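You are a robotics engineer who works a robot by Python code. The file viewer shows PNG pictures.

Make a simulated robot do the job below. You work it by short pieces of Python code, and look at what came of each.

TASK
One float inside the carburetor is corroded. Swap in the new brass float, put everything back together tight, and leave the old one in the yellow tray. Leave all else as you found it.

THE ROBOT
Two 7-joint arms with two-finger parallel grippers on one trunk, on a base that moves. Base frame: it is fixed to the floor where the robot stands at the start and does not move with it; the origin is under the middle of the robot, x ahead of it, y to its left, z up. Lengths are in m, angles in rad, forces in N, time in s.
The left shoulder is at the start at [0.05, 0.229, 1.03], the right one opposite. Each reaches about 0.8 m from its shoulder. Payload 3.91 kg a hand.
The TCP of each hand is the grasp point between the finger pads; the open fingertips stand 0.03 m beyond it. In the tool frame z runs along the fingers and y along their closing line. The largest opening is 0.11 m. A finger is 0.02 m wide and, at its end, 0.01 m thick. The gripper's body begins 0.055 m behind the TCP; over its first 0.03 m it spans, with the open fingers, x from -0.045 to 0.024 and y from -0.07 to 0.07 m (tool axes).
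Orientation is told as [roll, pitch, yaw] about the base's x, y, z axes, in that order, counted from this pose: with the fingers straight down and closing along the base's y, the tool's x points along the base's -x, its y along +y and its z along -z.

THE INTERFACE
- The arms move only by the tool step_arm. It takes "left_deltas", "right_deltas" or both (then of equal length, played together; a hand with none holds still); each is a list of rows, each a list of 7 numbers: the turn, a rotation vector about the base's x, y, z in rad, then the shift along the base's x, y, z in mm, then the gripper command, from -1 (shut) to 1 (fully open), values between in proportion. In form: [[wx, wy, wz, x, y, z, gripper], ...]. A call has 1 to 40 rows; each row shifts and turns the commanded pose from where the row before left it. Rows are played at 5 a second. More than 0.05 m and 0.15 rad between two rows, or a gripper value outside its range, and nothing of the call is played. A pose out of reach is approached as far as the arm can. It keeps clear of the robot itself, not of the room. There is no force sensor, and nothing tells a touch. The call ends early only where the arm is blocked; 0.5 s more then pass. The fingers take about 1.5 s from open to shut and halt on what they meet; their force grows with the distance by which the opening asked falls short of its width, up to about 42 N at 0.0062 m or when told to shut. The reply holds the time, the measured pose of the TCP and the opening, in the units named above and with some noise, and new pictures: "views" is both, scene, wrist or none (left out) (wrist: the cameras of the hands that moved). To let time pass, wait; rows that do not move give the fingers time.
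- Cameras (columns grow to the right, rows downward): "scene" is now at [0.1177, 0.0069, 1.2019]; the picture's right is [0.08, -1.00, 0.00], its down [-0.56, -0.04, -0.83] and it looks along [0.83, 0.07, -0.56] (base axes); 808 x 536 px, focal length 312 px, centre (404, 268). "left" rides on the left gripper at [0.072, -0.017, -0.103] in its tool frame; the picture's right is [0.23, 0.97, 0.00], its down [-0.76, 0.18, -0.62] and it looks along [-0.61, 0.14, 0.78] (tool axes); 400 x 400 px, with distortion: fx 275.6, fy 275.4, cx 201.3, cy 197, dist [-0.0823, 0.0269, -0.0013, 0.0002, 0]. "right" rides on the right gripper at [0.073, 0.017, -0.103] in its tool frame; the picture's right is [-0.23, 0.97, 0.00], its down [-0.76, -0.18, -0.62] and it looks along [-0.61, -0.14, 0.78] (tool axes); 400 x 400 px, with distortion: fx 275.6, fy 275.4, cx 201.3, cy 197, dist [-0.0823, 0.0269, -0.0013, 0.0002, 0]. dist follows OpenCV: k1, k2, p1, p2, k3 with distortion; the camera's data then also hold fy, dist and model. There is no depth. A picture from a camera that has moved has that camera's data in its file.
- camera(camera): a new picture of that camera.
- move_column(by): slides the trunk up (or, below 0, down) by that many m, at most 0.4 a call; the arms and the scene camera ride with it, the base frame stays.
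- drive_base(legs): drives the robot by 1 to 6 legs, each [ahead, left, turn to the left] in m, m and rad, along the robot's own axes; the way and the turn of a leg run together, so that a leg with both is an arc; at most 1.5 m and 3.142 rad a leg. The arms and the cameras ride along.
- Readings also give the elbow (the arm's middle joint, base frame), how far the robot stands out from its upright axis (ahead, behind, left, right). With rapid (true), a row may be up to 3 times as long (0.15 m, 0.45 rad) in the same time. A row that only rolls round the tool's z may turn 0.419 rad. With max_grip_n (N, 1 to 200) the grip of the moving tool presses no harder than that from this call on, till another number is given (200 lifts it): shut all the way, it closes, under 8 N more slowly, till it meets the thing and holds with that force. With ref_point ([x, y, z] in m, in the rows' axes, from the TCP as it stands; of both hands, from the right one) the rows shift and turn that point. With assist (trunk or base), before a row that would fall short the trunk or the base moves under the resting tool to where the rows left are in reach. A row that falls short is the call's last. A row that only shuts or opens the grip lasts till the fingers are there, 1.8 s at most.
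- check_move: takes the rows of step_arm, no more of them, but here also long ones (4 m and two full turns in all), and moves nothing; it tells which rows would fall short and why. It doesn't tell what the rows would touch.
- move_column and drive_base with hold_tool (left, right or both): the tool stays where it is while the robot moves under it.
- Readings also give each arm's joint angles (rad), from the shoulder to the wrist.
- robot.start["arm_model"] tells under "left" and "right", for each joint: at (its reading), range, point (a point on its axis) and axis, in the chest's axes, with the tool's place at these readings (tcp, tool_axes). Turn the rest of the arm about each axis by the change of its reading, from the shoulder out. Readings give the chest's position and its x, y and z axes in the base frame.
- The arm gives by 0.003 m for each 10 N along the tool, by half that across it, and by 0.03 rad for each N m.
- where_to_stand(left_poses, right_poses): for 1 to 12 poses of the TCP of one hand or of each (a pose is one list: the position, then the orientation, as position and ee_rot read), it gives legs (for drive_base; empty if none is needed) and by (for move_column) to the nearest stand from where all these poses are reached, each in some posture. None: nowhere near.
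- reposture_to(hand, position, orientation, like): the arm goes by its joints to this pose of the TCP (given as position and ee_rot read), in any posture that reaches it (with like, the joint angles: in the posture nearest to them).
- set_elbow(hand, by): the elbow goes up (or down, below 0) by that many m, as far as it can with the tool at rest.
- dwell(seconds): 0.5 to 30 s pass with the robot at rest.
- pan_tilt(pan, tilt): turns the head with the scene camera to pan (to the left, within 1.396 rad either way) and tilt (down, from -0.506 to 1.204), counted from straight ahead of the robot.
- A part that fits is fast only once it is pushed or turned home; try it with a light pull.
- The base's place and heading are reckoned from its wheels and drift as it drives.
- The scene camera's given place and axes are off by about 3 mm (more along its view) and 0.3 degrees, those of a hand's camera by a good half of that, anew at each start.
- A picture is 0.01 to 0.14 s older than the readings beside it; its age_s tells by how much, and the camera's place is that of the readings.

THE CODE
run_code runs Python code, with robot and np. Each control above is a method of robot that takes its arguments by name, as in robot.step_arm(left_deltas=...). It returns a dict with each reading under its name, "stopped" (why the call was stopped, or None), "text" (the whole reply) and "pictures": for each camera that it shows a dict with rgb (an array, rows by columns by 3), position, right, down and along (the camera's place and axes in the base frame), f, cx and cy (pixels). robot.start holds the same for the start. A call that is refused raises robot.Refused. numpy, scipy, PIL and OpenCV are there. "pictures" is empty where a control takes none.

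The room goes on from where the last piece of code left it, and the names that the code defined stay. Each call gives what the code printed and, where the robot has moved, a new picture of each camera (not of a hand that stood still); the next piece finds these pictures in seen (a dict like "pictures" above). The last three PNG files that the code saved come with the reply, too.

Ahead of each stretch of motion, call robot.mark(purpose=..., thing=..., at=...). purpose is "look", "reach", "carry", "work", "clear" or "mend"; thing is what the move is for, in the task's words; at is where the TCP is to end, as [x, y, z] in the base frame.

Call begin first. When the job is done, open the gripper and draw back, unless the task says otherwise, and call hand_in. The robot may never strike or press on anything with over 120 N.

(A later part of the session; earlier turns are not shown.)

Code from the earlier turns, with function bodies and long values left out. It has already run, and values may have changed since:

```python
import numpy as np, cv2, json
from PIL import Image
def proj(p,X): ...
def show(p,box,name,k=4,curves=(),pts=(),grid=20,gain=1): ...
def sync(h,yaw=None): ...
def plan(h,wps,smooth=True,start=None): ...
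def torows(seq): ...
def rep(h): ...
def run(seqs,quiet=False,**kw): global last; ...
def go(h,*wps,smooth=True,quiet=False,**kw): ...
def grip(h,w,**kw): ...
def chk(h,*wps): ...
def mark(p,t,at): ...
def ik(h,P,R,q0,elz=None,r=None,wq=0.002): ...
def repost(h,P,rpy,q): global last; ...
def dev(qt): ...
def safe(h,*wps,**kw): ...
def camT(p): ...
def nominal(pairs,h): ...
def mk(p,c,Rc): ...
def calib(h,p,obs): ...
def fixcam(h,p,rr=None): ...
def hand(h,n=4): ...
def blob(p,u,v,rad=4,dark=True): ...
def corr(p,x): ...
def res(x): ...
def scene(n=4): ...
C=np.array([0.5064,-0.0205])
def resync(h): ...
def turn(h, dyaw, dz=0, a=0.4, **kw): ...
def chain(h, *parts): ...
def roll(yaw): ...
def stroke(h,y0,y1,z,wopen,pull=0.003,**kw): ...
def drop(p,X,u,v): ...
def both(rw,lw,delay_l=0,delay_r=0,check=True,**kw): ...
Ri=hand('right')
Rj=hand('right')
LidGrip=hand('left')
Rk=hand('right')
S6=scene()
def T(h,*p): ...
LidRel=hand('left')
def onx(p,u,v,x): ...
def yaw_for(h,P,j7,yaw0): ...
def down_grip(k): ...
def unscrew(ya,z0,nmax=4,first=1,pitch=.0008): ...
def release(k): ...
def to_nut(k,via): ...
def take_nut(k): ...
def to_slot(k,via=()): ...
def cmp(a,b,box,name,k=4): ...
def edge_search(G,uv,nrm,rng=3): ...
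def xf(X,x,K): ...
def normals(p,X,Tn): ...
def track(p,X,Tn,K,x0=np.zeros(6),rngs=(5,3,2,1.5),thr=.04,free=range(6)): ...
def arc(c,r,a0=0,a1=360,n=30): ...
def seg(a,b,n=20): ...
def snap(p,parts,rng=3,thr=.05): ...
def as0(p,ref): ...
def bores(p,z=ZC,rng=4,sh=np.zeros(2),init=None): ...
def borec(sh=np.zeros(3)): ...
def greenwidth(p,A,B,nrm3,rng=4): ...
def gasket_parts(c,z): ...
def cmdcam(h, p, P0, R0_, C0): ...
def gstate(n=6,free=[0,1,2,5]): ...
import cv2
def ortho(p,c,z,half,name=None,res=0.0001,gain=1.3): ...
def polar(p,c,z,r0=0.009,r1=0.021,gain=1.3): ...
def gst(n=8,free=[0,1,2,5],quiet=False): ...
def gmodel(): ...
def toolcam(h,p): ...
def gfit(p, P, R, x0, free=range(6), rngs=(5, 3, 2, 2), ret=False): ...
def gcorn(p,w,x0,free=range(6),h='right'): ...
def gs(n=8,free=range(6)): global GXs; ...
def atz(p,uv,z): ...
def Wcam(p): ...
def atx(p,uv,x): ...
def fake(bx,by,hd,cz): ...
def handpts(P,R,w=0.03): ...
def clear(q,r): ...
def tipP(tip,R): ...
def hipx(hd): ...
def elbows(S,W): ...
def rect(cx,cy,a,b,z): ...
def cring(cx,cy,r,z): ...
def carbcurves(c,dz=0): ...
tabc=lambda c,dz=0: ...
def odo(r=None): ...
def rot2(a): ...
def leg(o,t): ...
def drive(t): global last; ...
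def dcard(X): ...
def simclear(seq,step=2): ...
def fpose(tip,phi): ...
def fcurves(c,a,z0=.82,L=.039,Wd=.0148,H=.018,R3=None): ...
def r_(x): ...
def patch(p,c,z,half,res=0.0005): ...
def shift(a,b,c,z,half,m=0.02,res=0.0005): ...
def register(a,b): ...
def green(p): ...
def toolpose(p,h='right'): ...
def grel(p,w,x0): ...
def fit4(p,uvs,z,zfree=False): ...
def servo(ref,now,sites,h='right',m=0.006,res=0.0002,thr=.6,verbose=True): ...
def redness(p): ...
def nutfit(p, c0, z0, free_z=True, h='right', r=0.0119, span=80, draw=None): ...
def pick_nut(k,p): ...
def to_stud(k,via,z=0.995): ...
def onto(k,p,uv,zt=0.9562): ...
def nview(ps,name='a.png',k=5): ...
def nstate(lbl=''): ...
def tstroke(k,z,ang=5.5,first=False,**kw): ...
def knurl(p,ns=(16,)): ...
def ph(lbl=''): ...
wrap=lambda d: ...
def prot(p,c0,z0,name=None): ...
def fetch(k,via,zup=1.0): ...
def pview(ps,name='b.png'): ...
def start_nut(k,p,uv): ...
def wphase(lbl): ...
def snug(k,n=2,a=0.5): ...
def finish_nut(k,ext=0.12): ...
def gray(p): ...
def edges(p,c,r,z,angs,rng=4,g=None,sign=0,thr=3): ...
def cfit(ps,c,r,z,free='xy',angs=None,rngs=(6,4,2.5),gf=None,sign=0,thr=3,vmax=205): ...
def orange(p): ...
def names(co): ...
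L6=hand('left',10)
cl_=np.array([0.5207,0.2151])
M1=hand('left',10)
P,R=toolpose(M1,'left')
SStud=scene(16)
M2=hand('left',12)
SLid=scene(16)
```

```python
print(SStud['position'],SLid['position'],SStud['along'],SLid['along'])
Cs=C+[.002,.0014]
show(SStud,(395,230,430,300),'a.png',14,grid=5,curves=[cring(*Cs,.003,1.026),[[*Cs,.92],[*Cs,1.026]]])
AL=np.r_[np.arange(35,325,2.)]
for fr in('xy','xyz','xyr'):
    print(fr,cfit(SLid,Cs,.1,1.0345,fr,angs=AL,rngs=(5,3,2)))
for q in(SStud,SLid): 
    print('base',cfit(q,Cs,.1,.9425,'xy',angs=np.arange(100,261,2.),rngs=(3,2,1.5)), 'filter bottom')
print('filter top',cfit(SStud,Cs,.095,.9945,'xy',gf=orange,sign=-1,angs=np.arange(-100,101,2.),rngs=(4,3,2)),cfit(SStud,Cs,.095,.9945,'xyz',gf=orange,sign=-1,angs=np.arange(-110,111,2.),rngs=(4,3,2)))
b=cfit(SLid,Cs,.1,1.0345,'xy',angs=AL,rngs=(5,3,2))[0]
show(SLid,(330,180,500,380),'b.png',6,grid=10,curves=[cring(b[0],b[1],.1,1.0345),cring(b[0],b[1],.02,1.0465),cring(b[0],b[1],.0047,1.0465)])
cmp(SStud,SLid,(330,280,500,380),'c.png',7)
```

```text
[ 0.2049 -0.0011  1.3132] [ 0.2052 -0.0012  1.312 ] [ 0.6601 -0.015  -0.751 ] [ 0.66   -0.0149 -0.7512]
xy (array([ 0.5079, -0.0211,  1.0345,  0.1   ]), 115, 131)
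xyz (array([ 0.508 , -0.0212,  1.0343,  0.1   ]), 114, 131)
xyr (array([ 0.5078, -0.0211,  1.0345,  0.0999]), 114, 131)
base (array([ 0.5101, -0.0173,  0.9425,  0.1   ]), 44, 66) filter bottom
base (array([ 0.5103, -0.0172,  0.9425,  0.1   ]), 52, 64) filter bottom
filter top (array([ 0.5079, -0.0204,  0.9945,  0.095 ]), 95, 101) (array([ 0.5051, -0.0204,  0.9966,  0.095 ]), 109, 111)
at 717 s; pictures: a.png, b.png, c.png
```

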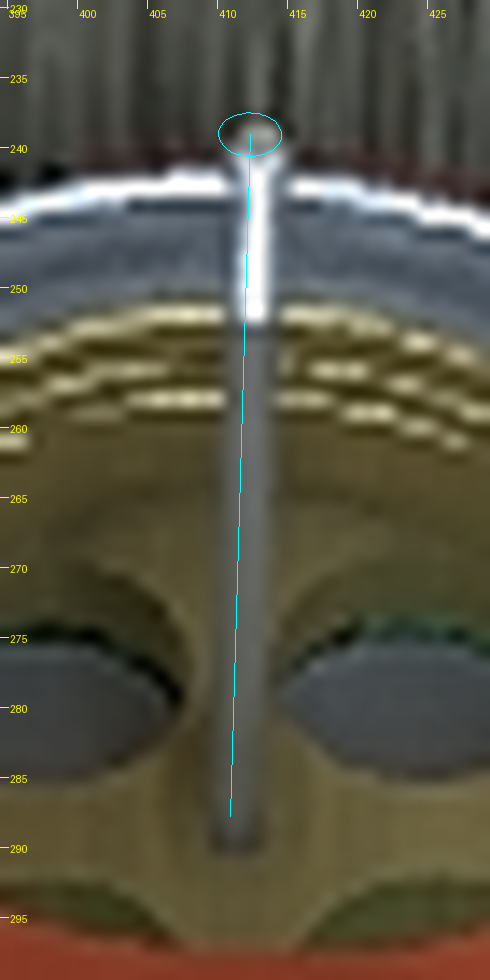

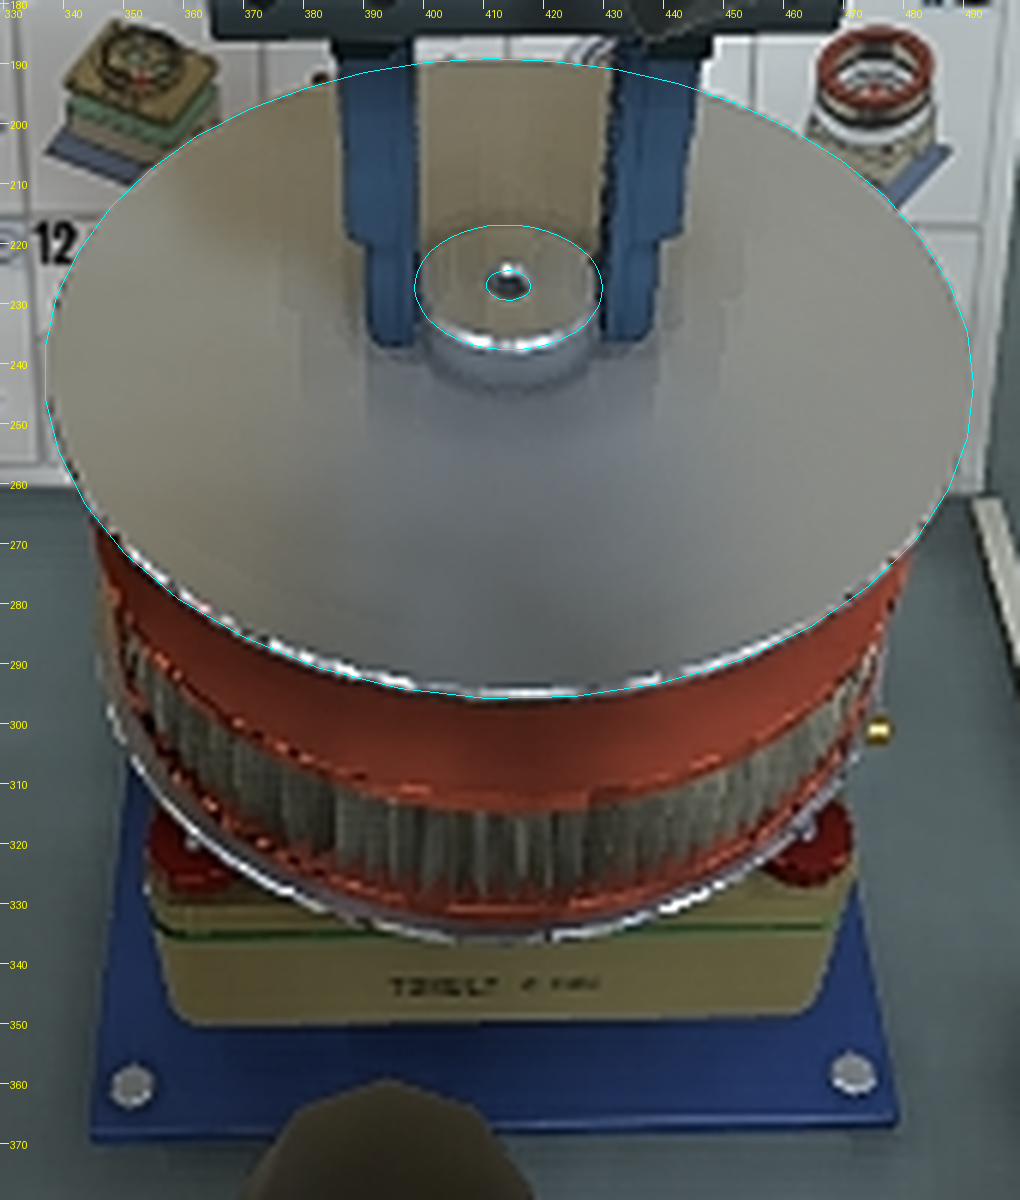

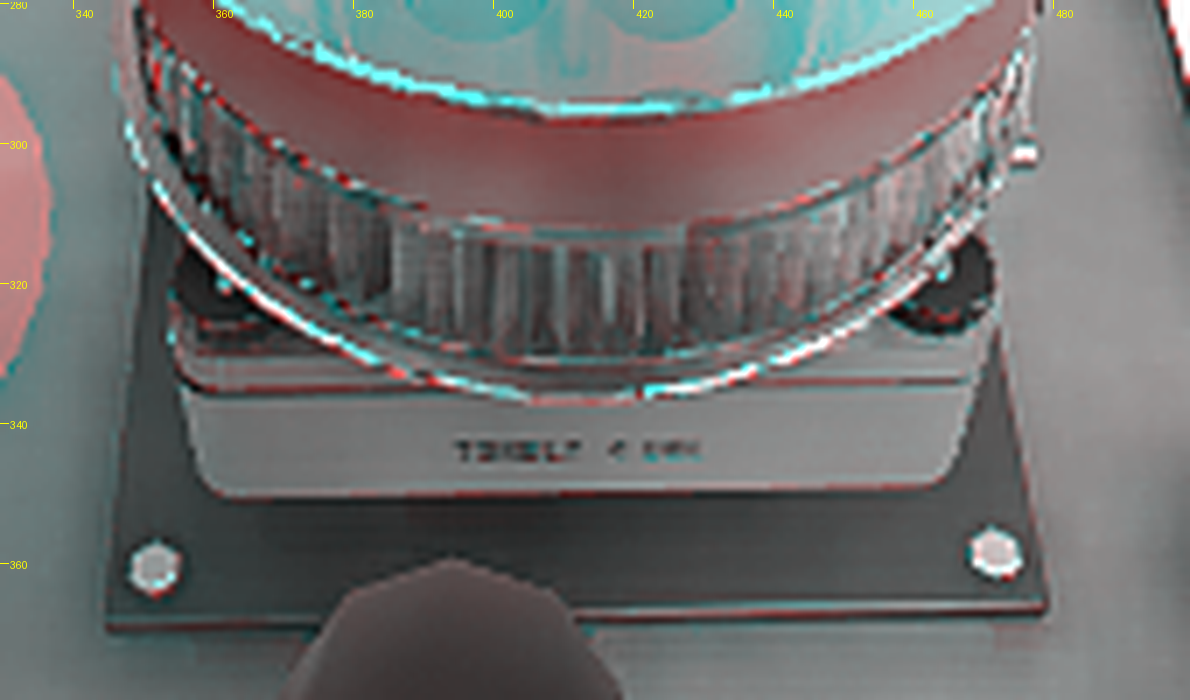

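```python
def bolts(q):
    out=[]
    for s in(1,-1):
        c=C+[-.083,s*.092]
        g=gray(q); uv=proj(q,np.array([[c[0],c[1],.833]]))[0]; 
        u0,v0=int(uv[0]),int(uv[1]); w=g[v0-12:v0+13,u0-12:u0+13]; 
        a=q['rgb'][v0-12:v0+13,u0-12:u0+13].astype(float); m=((a[...,0]>a[...,2]*.8)&(a[...,0]>95)).astype(np.uint8)
        n,lab,st,ce=cv2.connectedComponentsWithStats(m); 
        if n<2: out.append(None); continue
        i=1+np.argmin(np.linalg.norm(ce[1:]-12,axis=1)+100*(st[1:,4]<12)); out.append(atz(q,ce[i]+[u0-12,v0-12],.833).round(4))
    return out
for n in ['S3','S4','S5','S6','S7','SStud','SLid']:
    q=globals()[n]; print(n,q['position'].round(4),bolts(q))
    if n in('S3','S4','S5','S6'):
        print('   lid',cfit(q,Cs,.1,.998,'xy',angs=AL,rngs=(5,3,2)),cfit(q,Cs,.1,.998,'xyz',angs=AL,rngs=(5,3,2)))
    print('   base',cfit(q,Cs,.1,.9425,'xy',angs=np.arange(100,261,2.),rngs=(3,2,1.5)))
Image.fromarray(np.hstack([globals()[n]['rgb'][130:400,300:520] for n in ['S3','S4','S5','S6','S7']]).astype(np.uint8)).save('a.png')
```

```text
S3 [ 0.2056 -0.0021  1.3111] [array([0.4268, 0.0839, 0.833 ]), array([ 0.4273, -0.1128,  0.833 ])]
   lid (array([ 0.5065, -0.0151,  0.998 ,  0.1   ]), 99, 139) (array([ 0.5049, -0.0149,  1.0006,  0.1   ]), 113, 135)
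   base (array([ 0.5065, -0.0151,  0.9425,  0.1   ]), 64, 70)
S4 [ 0.2056 -0.0019  1.3128] [array([0.4245, 0.08  , 0.833 ]), array([ 0.4274, -0.113 ,  0.833 ])]
   lid (array([ 0.5062, -0.015 ,  0.998 ,  0.1   ]), 89, 132) (array([ 0.5045, -0.015 ,  1.0009,  0.1   ]), 102, 130)
   base (array([ 0.5067, -0.0152,  0.9425,  0.1   ]), 44, 62)
S5 [ 0.2055 -0.0019  1.3107] [array([0.4271, 0.0839, 0.833 ]), array([ 0.4271, -0.1128,  0.833 ])]
   lid (array([ 0.5061, -0.015 ,  0.998 ,  0.1   ]), 89, 136) (array([ 0.5044, -0.0148,  1.001 ,  0.1   ]), 103, 132)
   base (array([ 0.5087, -0.0165,  0.9425,  0.1   ]), 55, 74)
S6 [ 0.2082 -0.005   1.3056] [array([0.4286, 0.0785, 0.833 ]), array([ 0.4275, -0.1168,  0.833 ])]
   lid (array([ 0.5076, -0.0254,  0.998 ,  0.1   ]), 46, 105) (array([ 0.5201, -0.0205,  0.9807,  0.1   ]), 95, 132)
   base (array([ 0.5076, -0.02  ,  0.9425,  0.1   ]), 56, 71)
S7 [ 0.2081 -0.0052  1.3184] [array([0.4281, 0.0782, 0.833 ]), array([ 0.4274, -0.1168,  0.833 ])]
   base (array([ 0.5078, -0.02  ,  0.9425,  0.1   ]), 72, 80)
SStud [ 0.2049 -0.0011  1.3132] [array([0.4284, 0.0789, 0.833 ]), array([ 0.4277, -0.1167,  0.833 ])]
   base (array([ 0.5101, -0.0173,  0.9425,  0.1   ]), 44, 66)
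SLid [ 0.2052 -0.0012  1.312 ] [array([0.4283, 0.0788, 0.833 ]), array([ 0.4274, -0.1163,  0.833 ])]
   base (array([ 0.5103, -0.0172,  0.9425,  0.1   ]), 52, 64)
at 717 s; pictures: a.png
```

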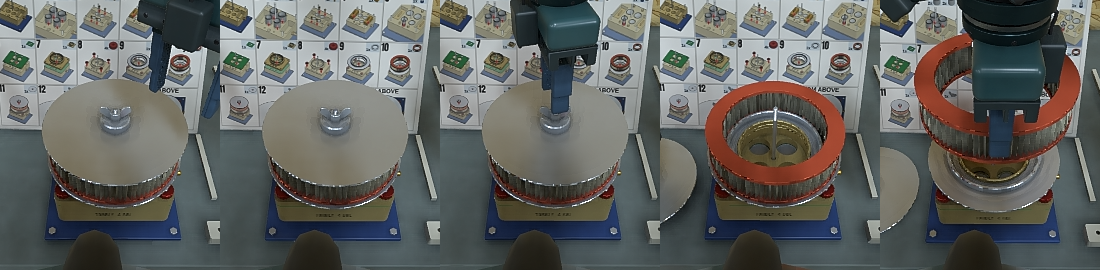

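```python
Image.fromarray(np.vstack([np.hstack([ortho(q,Cs,z,.12,res=.0004) for q in(S6,SStud)]) for z in(.9425,.996)])).save('a.png')
```

```text
at 717 s; pictures: a.png
```

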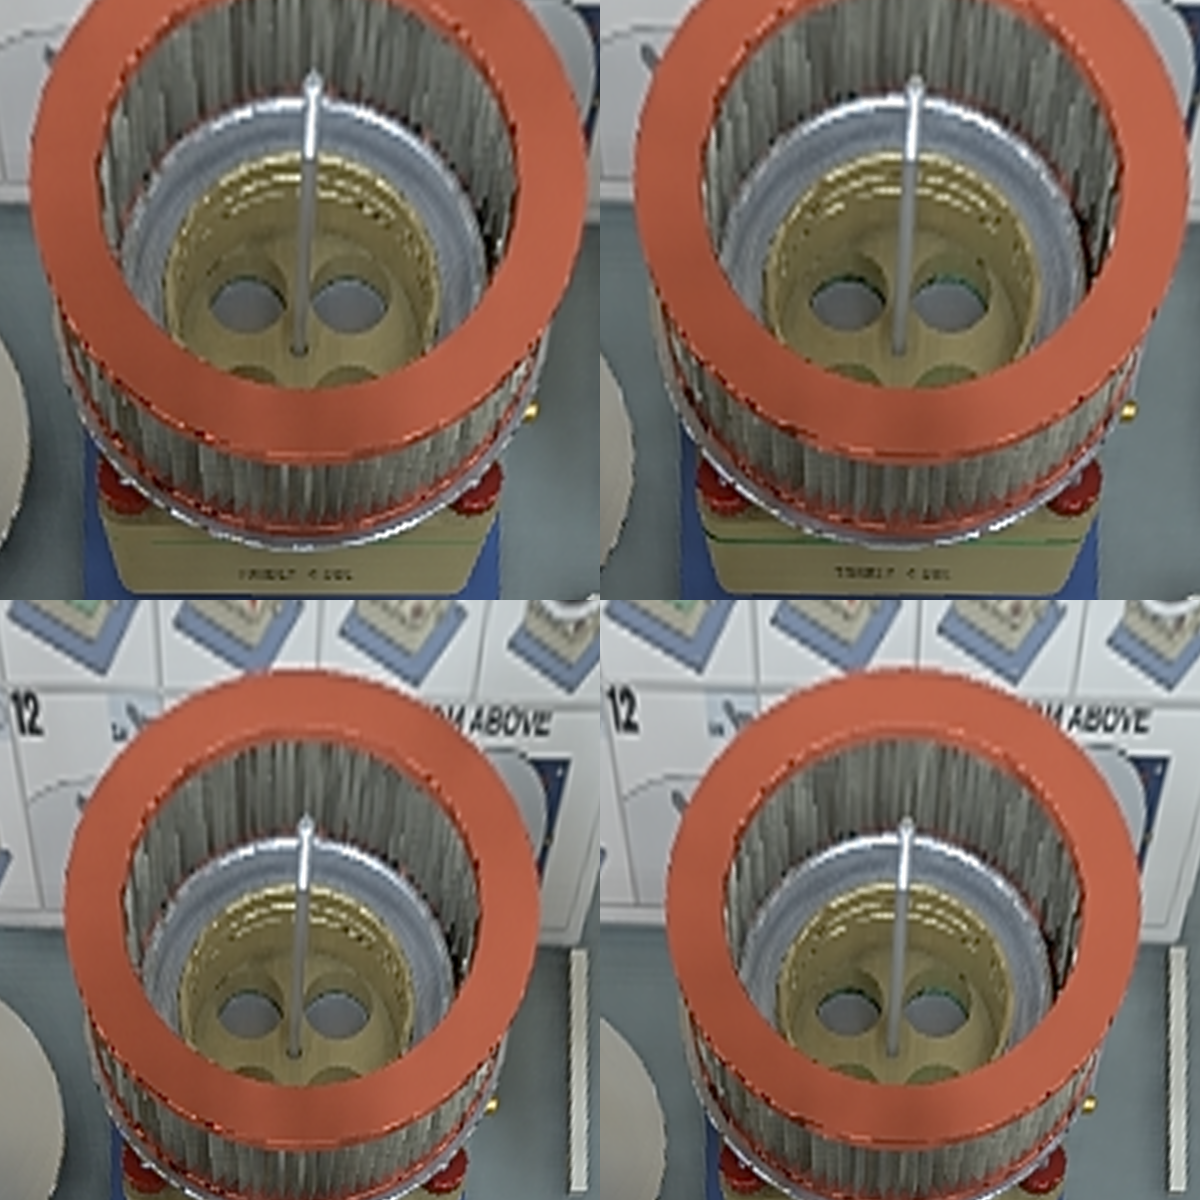

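```python
go('left',dict(p=[0.5053,-0.0204,1.064],v=.002),dict(p=[0.5053,-0.0204,1.0555],v=.002))
M3=hand('left',12); SL2=scene(12)
print(cfit(SL2,Cs,.1,1.023,'xy',angs=AL,rngs=(5,3,2)),cfit(SL2,Cs,.1,1.023,'xyz',angs=AL,rngs=(5,3,2)),bolts(SL2))
cmp(M2,M3,(0,0,400,280),'a.png',3)
show(M3,(180,135,235,185),'b.png',14,grid=0,gain=1.5)
```

```text
left t=718.7 P=[ 0.5063 -0.0196  1.0549] err_mm=[ 1.   0.8 -0.6] yaw=0.003 rerr=[-0.003  0.003 -0.001] w=0.0385 j7=1.461 
(array([ 0.507 , -0.0197,  1.023 ,  0.1   ]), 107, 129) (array([ 0.5066, -0.0197,  1.0235,  0.1   ]), 108, 130) [array([0.4284, 0.0786, 0.833 ]), array([ 0.4273, -0.1165,  0.833 ])]
at 719 s; pictures: scene, left, a.png, b.png
```

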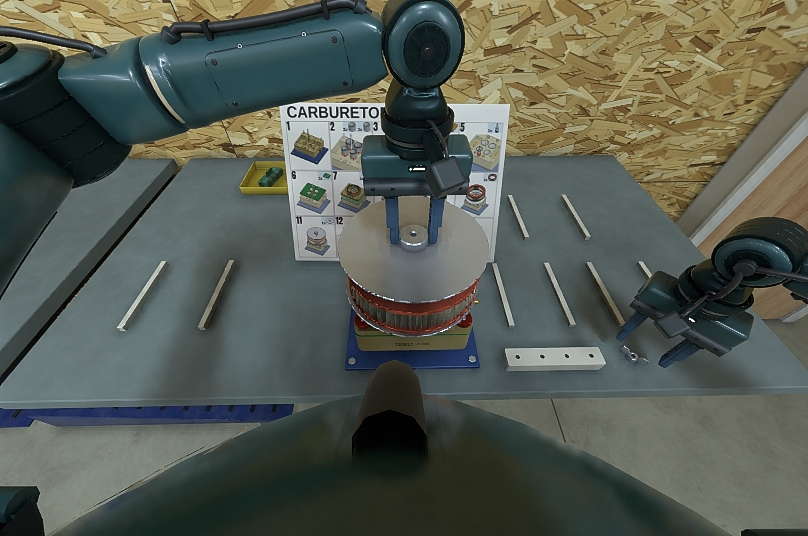

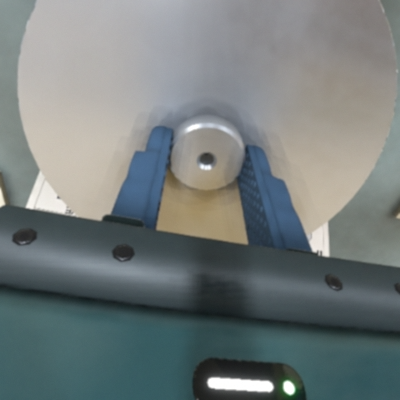

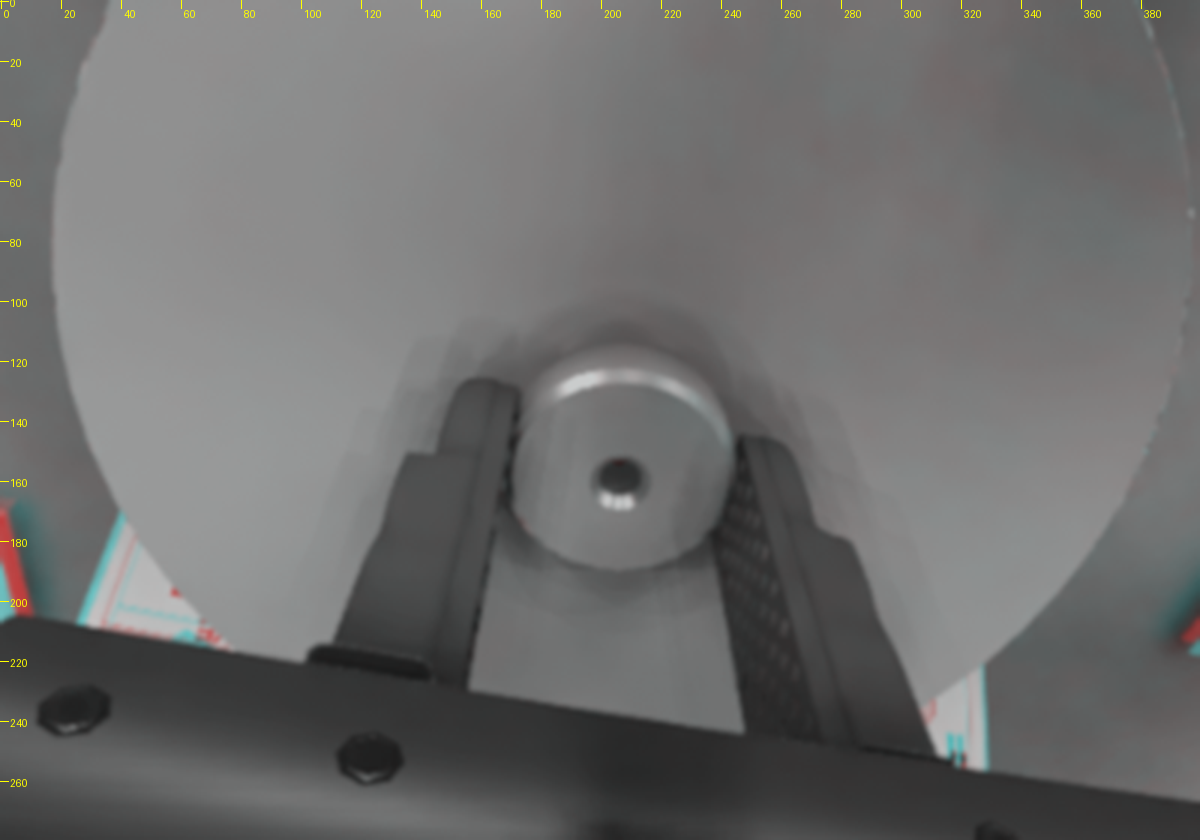

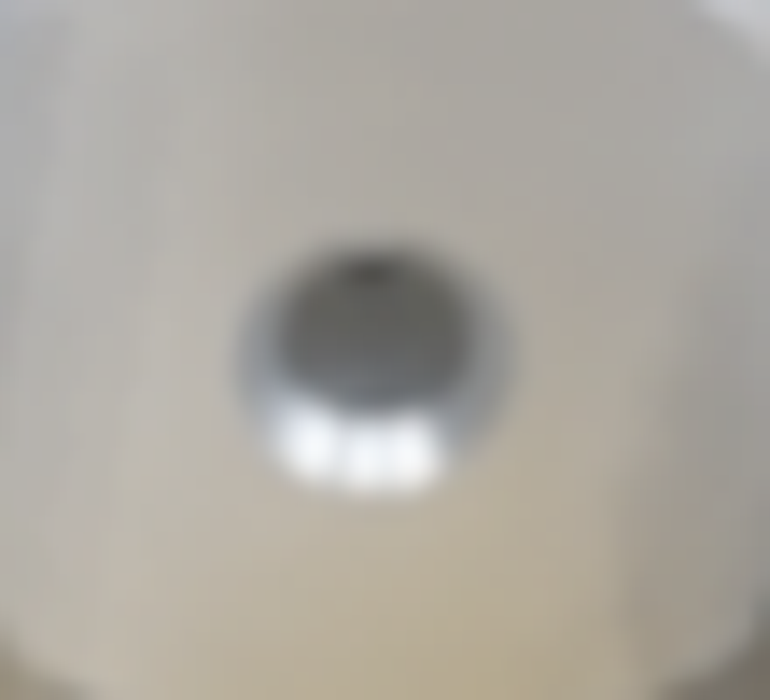

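```python
go('left',dict(p=[0.5053,-0.0205,1.0306],v=.005))
M4=hand('left',12); SL3=scene(12)
print(cfit(SL3,Cs,.1,.998,'xy',angs=AL,rngs=(5,3,2)),cfit(SL3,Cs,.1,.998,'xyz',angs=AL,rngs=(5,3,2)),bolts(SL3))
cmp(LidGrip,M4,(0,0,400,280),'a.png',3)
Image.fromarray(np.hstack([ortho(q,toolpose(q,'left')[0][:2],toolpose(q,'left')[0][2]-.0203,.022,res=.0001) for q in(LidGrip,M4)])).save('b.png')
```

```text
left t=720.4 P=[ 0.5066 -0.02    1.0309] err_mm=[1.3 0.5 0.3] yaw=0.003 rerr=[-0.003  0.003 -0.001] w=0.0385 j7=1.466 
(array([ 0.5068, -0.0195,  0.998 ,  0.1   ]), 107, 128) (array([ 0.5068, -0.0195,  0.998 ,  0.1   ]), 107, 128) [array([0.4282, 0.0789, 0.833 ]), array([ 0.4274, -0.1166,  0.833 ])]
at 720 s; pictures: scene, left, a.png, b.png
```

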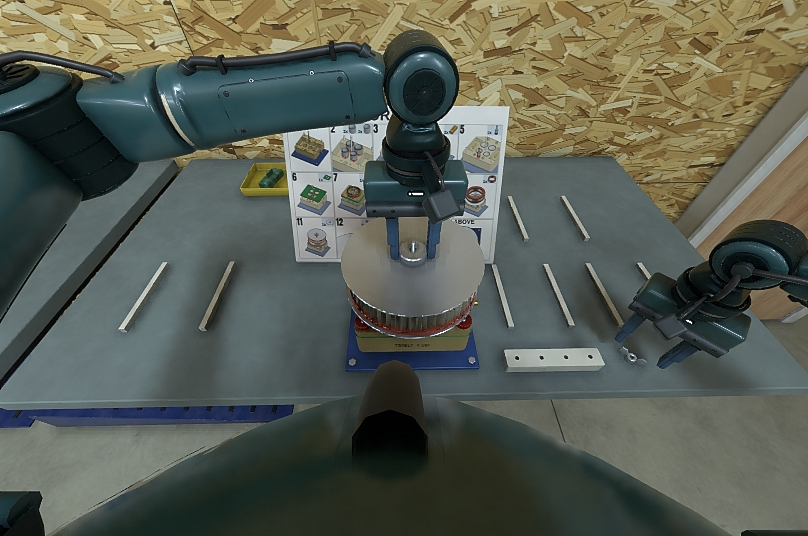

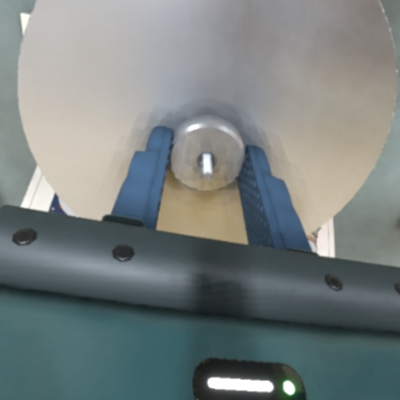

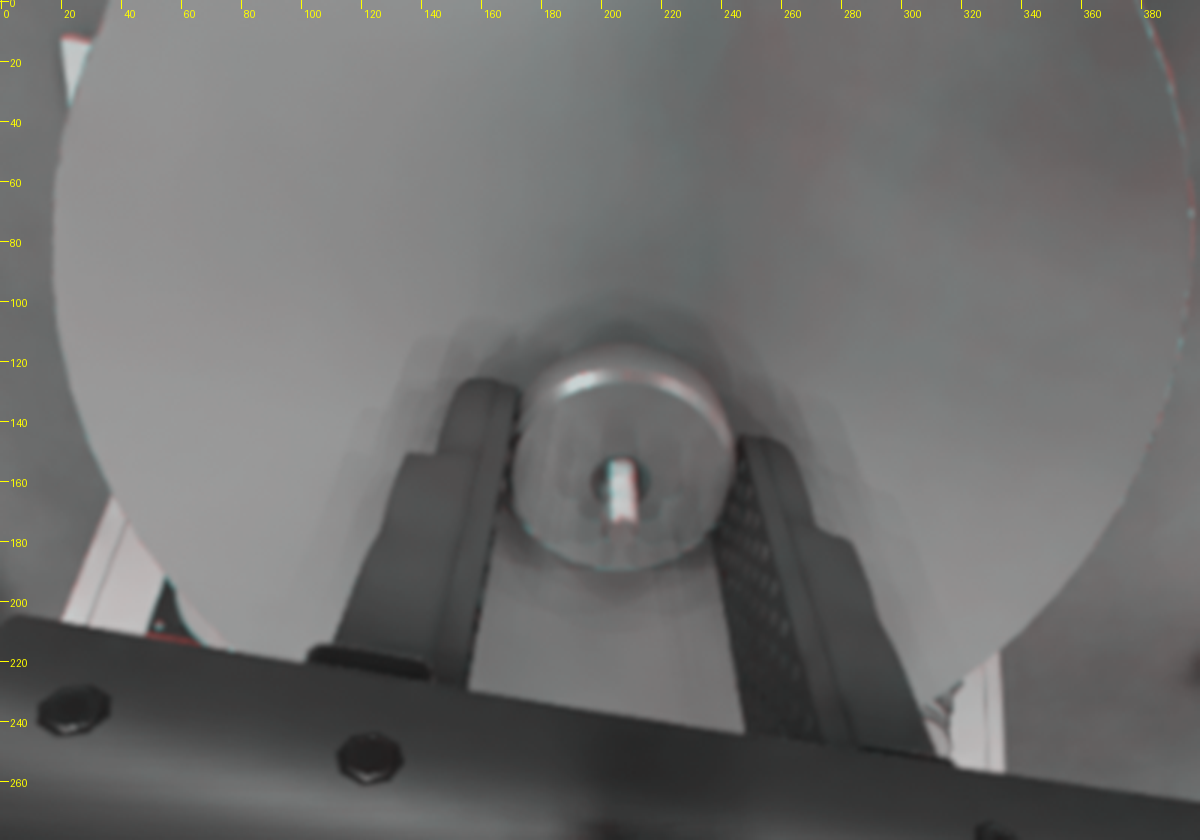

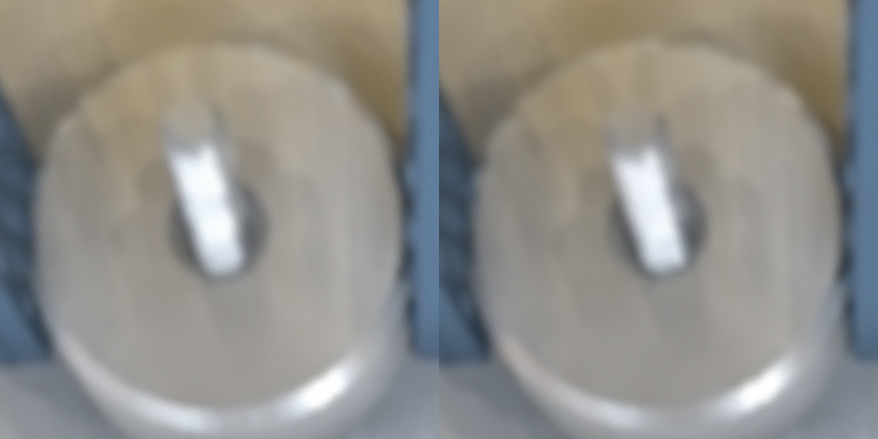

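```python
mark('clear','air cleaner lid',[0.43,0.33,1.07])
grip('left',0.055)
M5=hand('left',8)
safe('left',dict(z=1.072,v=.016),dict(p=[0.48,0.12,1.09],w=.06),dict(p=[0.43,0.33,1.07],w=.07))
WH=hand('right',12); print(toolpose(WH)[0])
show(WH,(165,105,245,165),'a.png',12,grid=5,gain=1.2)
names_=['Rr','R2','Rq','R5','R5c','R4c','R2c','R3c','Ra','Rc_','Rd','Re','Rf','Rg','Rh','Ri','Rj','Rk']
ims=[]
for n in names_:
    q=globals()[n]
    if q['rgb'].shape[0]!=400: continue
    try: P,R=toolpose(q); print(n,P.round(4),round(np.arctan2(-R[1,0],-R[0,0]),3))
    except Exception as e: print(n,e)
    im=cv2.resize(q['rgb'][90:230,130:280],None,fx=2,fy=2,interpolation=cv2.INTER_CUBIC).astype(np.uint8).copy(); cv2.putText(im,n,(5,20),0,.7,(255,255,0),2); ims.append(im)
while len(ims)%6: ims.append(ims[0]*0)
Image.fromarray(np.vstack([np.hstack(ims[i:i+6]) for i in range(0,len(ims),6)])).save('b.png')
```

```text
left t=721.0 P=[ 0.5056 -0.0205  1.0301] err_mm=[ 0.3 -0.  -0.5] yaw=0.003 rerr=[-0.005  0.003 -0.001] w=0.0554 j7=1.47 
left t=724.4 P=[0.43   0.3295 1.0703] err_mm=[ 0.  -0.5  0.3] yaw=0.003 rerr=[-0.     0.002  0.006] w=0.0703 j7=0.853 
[ 0.4277 -0.3851  0.8848]
Rr [ 1.2979 -0.8319  0.9849] 0.709
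R2 [ 0.3445 -0.4093  1.116 ] 0.003
Rq [ 0.5061 -0.0831  0.9881] 0.005
R5 [ 0.5031 -0.0166  1.0723] 1.82
R5c [ 0.5057 -0.0181  1.0751] 1.819
R4c [ 0.4711 -0.249   1.1407] 1.821
R2c [ 0.3441 -0.4101  1.1163] 0.002
R3c [ 0.4725 -0.0928  1.1007] 2.463
Ra [ 0.5066 -0.0216  1.0407] 1.819
Rc_ [ 0.506  -0.0202  1.0428] 0.929
Rd [ 0.506  -0.0201  1.0428] 0.933
Re [ 0.5057 -0.0214  1.0446] 0.714
Rf [ 0.506  -0.0211  1.0455] 0.714
Rg [ 0.5054 -0.0209  1.0512] 0.719
Rh [ 0.4295 -0.3869  0.8638] -0.801
Ri [ 0.4291 -0.3863  0.8524] -0.801
Rj [ 0.429  -0.3862  0.8507] -0.801
Rk [ 0.4276 -0.3862  0.9398] -0.801
at 724 s; pictures: scene, left, a.png, b.png
```

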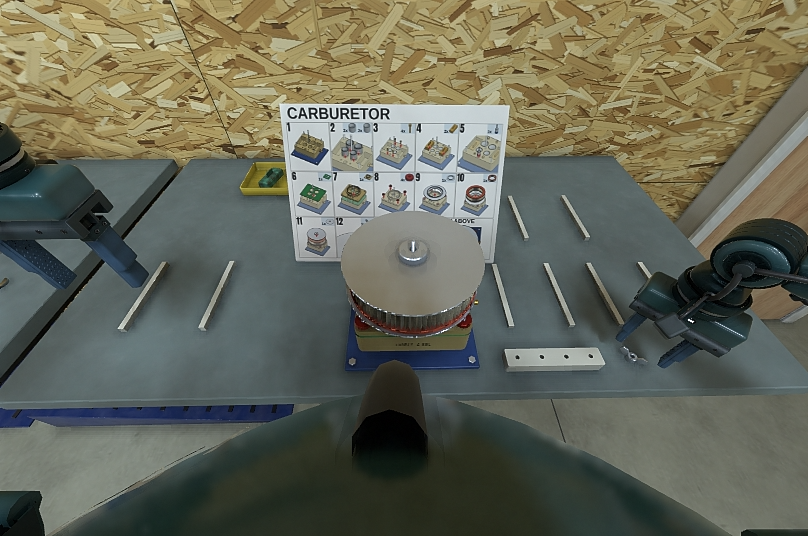

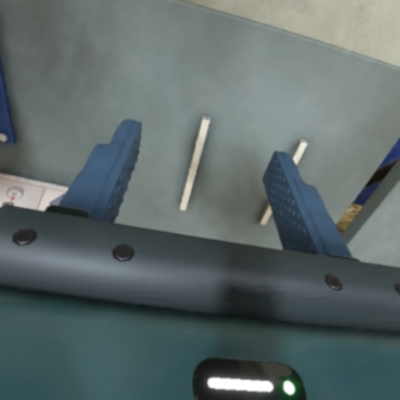

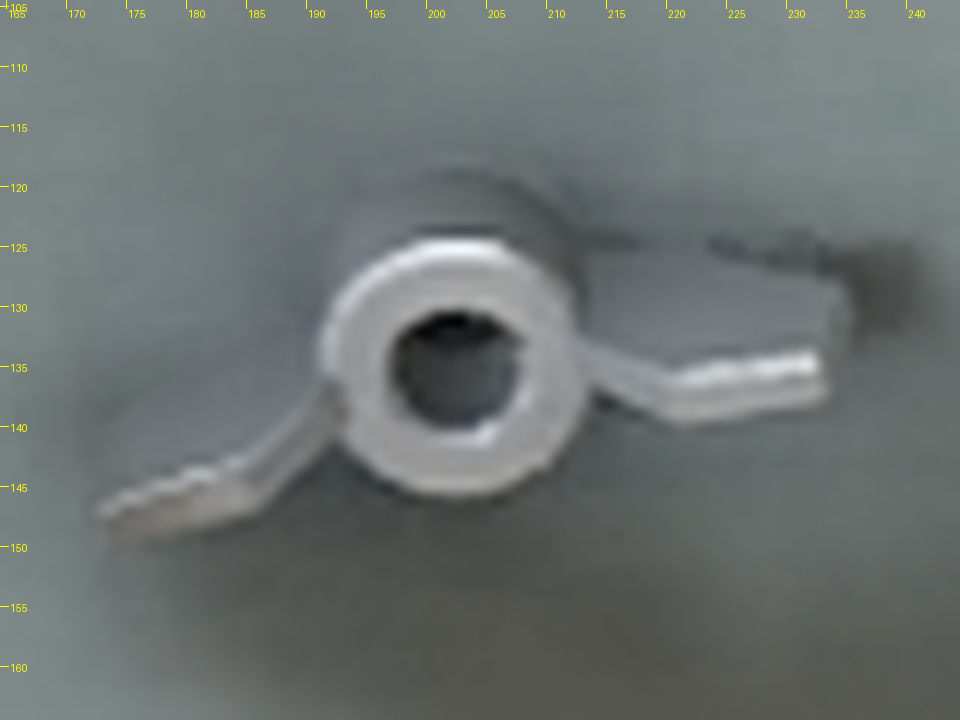

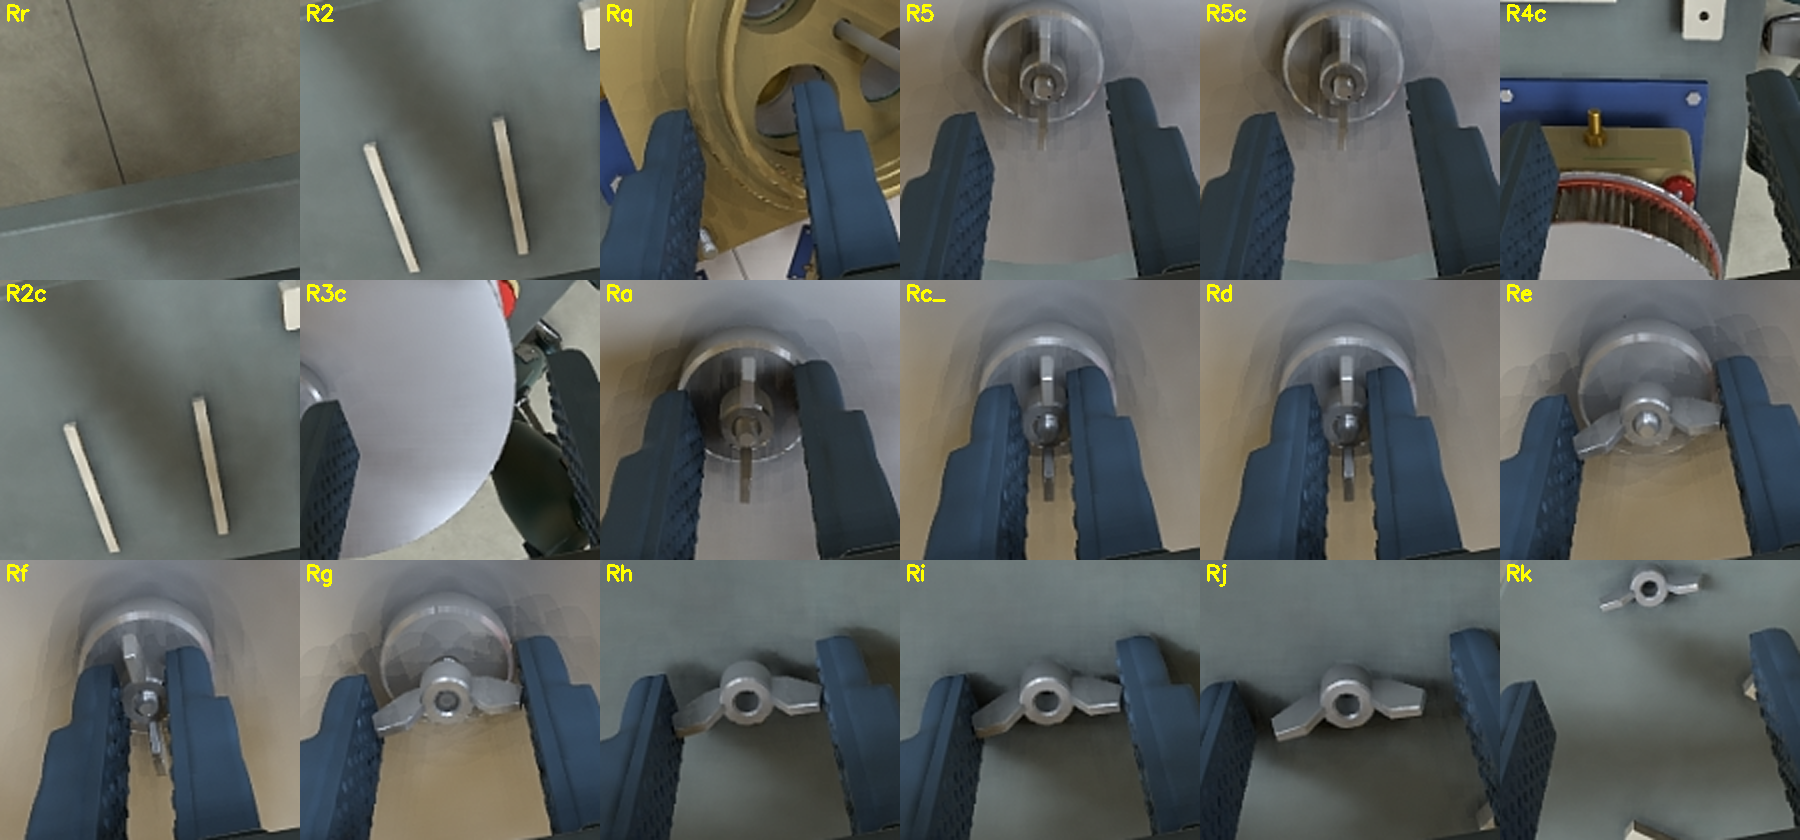

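```python
cw=np.array([0.429,-0.3862])
for z in(0.829,0.831,0.833):
    print(z,[cfit(q,cw,.0072,z,'xyr',angs=np.r_[np.arange(-100,10,4),np.arange(80,190,4)],rngs=(4,3,2),sign=-1)[0].round(4) for q in(Rj,Rk,WH)])
    print('   hole',[cfit(q,cw,.0037,z,'xyr',angs=np.arange(0,360,6),rngs=(3,2,2),sign=1)[0].round(4) for q in(Rj,Rk,WH)])
Image.fromarray(np.hstack([ortho(q,cw,.831,.025,res=.000125) for q in(Ri,Rj,WH)])).save('a.png')
Image.fromarray(np.hstack([ortho(q,cw,.8385,.025,res=.000125) for q in(Ri,Rj,WH)])).save('b.png')
```

```text
0.829 [array([ 0.4292, -0.3864,  0.829 ,  0.0074]), array([ 0.4291, -0.3865,  0.829 ,  0.0072]), array([ 0.4281, -0.3862,  0.829 ,  0.0073])]
   hole [array([ 0.4291, -0.3864,  0.829 ,  0.0034]), array([ 0.4291, -0.3866,  0.829 ,  0.0033]), array([ 0.4282, -0.3862,  0.829 ,  0.0035])]
0.831 [array([ 0.4286, -0.3854,  0.831 ,  0.0072]), array([ 0.4287, -0.3859,  0.831 ,  0.0072]), array([ 0.4276, -0.3854,  0.831 ,  0.0072])]
   hole [array([ 0.4285, -0.3854,  0.831 ,  0.0034]), array([ 0.4287, -0.386 ,  0.831 ,  0.0033]), array([ 0.4277, -0.3854,  0.831 ,  0.0034])]
0.833 [array([ 0.4279, -0.3843,  0.833 ,  0.0071]), array([ 0.4283, -0.3853,  0.833 ,  0.0071]), array([ 0.4271, -0.3846,  0.833 ,  0.0071])]
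   hole [array([ 0.4279, -0.3844,  0.833 ,  0.0033]), array([ 0.4283, -0.3854,  0.833 ,  0.0033]), array([ 0.4272, -0.3846,  0.833 ,  0.0034])]
at 724 s; pictures: a.png, b.png
```

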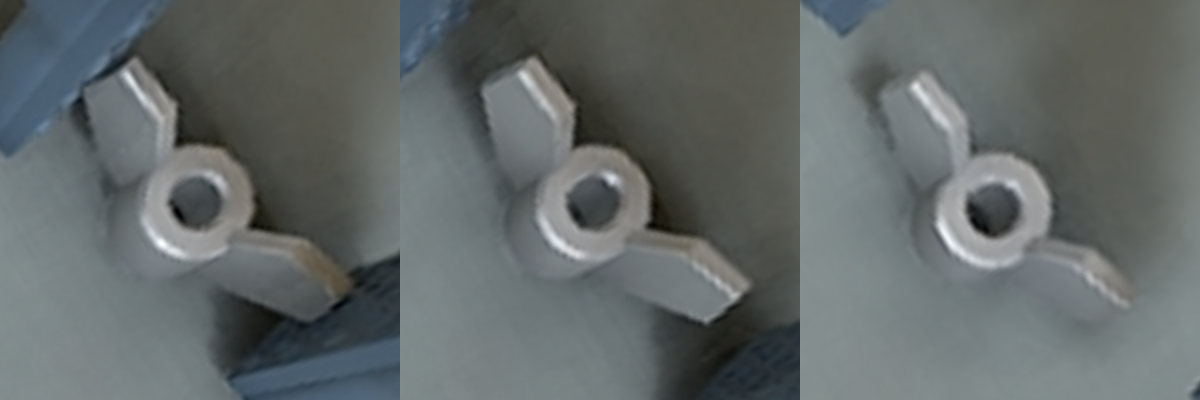

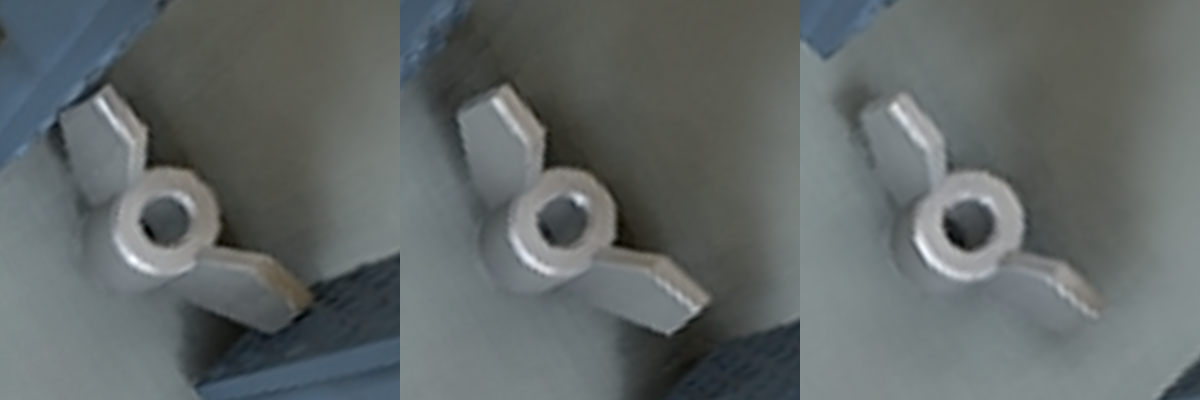

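```python
mark('reach','wing nut',[0.428,-0.386,0.853])
run({'right':chain('right',[dict(p=[0.4302,-0.3859,0.8533],v=.010)],('g',0.))},max_grip_n=200)
W1=hand('right',10)
def wfit(q,dz=-.0235,c=None):
    P,R=toolpose(q); c=P[:2] if c is None else c
    a0=np.degrees(np.arctan2(R[1,0],R[0,0]))
    a=cfit(q,c,.0034,P[2]+dz,'xy',angs=np.arange(0,360,6),rngs=(4,3,2),sign=1)
    b=cfit(q,a[0][:2],.0073,P[2]+dz,'xyr',angs=a0+180+np.arange(-60,61,4),rngs=(3,2,2),sign=0)
    return a[0][:3],R.T@(a[0][:3]-P),R.T@(b[0][:3]-P),b[0][3]
print(wfit(W1,.8295-toolpose(W1)[0][2])); 
cmp(Ri,W1,(150,115,260,195),'a.png',9)
```

```text
right t=726.8 P=[ 0.4294 -0.3868  0.8527] err_mm=[-0.8 -0.9 -0.6] yaw=-0.800 rerr=[ 0.003  0.003 -0.001] w=0.0405 j7=-1.73 
(array([ 0.4289, -0.3863,  0.8295]), array([ 0.0006, -0.0001,  0.0232]), array([0.0003, 0.0001, 0.0232]), np.float64(0.00702064740150812))
at 727 s; pictures: scene, right, a.png
```

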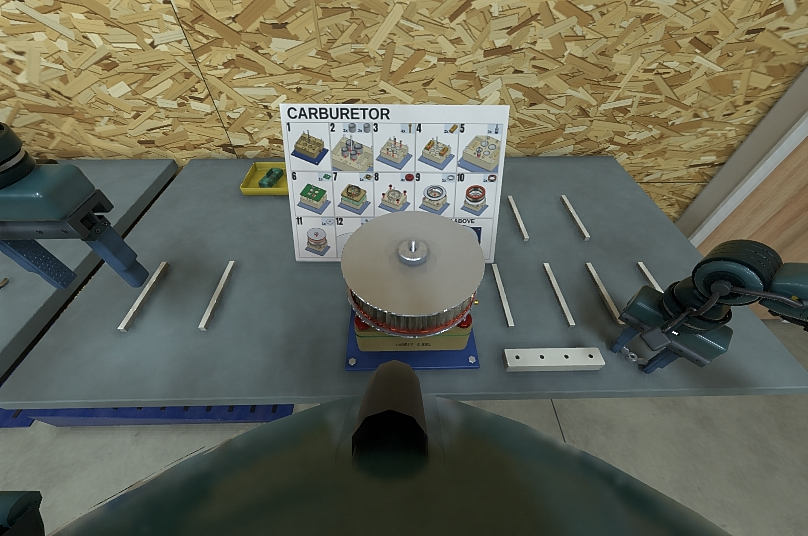

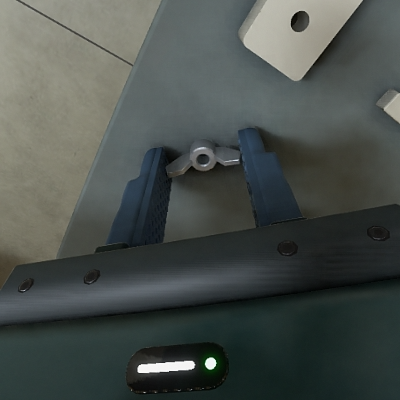

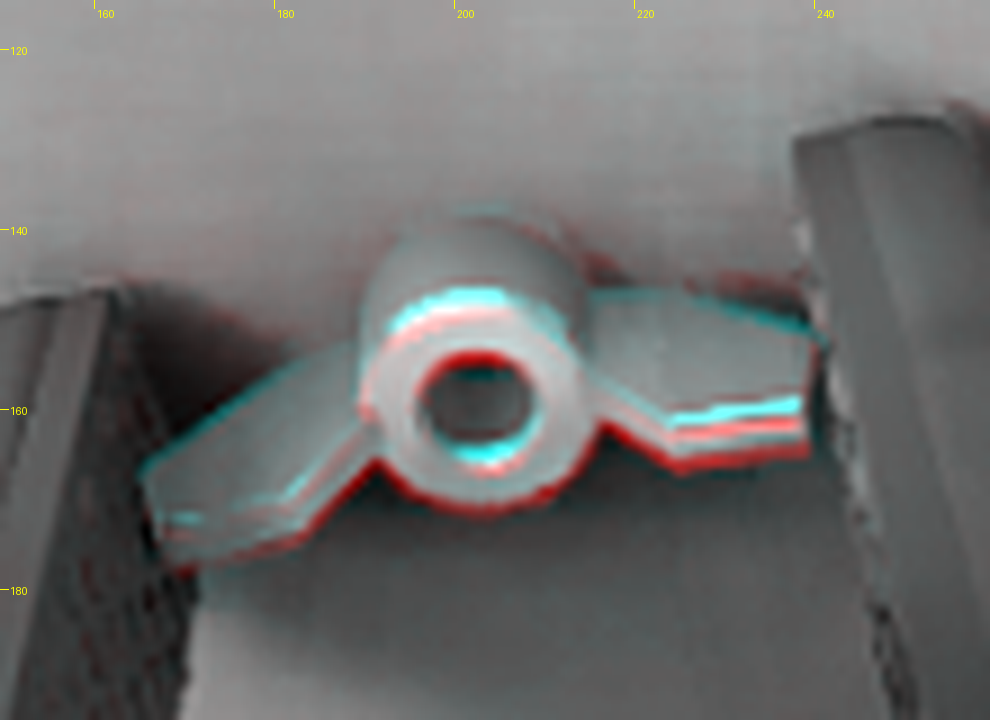

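```python
mark('carry','wing nut',[C[0],C[1],1.05])
safe('right',dict(z=0.885,v=.014),dict(p=[0.44,-0.31,1.02],yaw=-0.05,v=.03,a=.148),dict(p=[0.475,-0.16,1.09],yaw=0.6,v=.03,a=.148),dict(p=[0.508,-0.0205,1.092],yaw=1.1,v=.026,a=.148),dict(p=[0.508,-0.0205,1.082],v=.008))
W2=hand('right',12)
print(wfit(W2,-.0232))
show(W2,(170,95,240,180),'a.png',12,grid=5,gain=1.2,curves=[cring(*C,.003,1.026),[[*C,1.01],[*C,1.026]],cring(*C,.02,1.01)])
```

```text
right t=732.0 P=[ 0.5071 -0.0208  1.0814] err_mm=[-0.9 -0.3 -0.6] yaw=1.100 rerr=[0.001 0.    0.002] w=0.0405 j7=-2.845 
(array([ 0.5066, -0.0213,  1.0582]), array([0.0007, 0.0002, 0.0232]), array([-0.0003,  0.0006,  0.0232]), np.float64(0.006604554106709867))
at 732 s; pictures: scene, right, a.png
```

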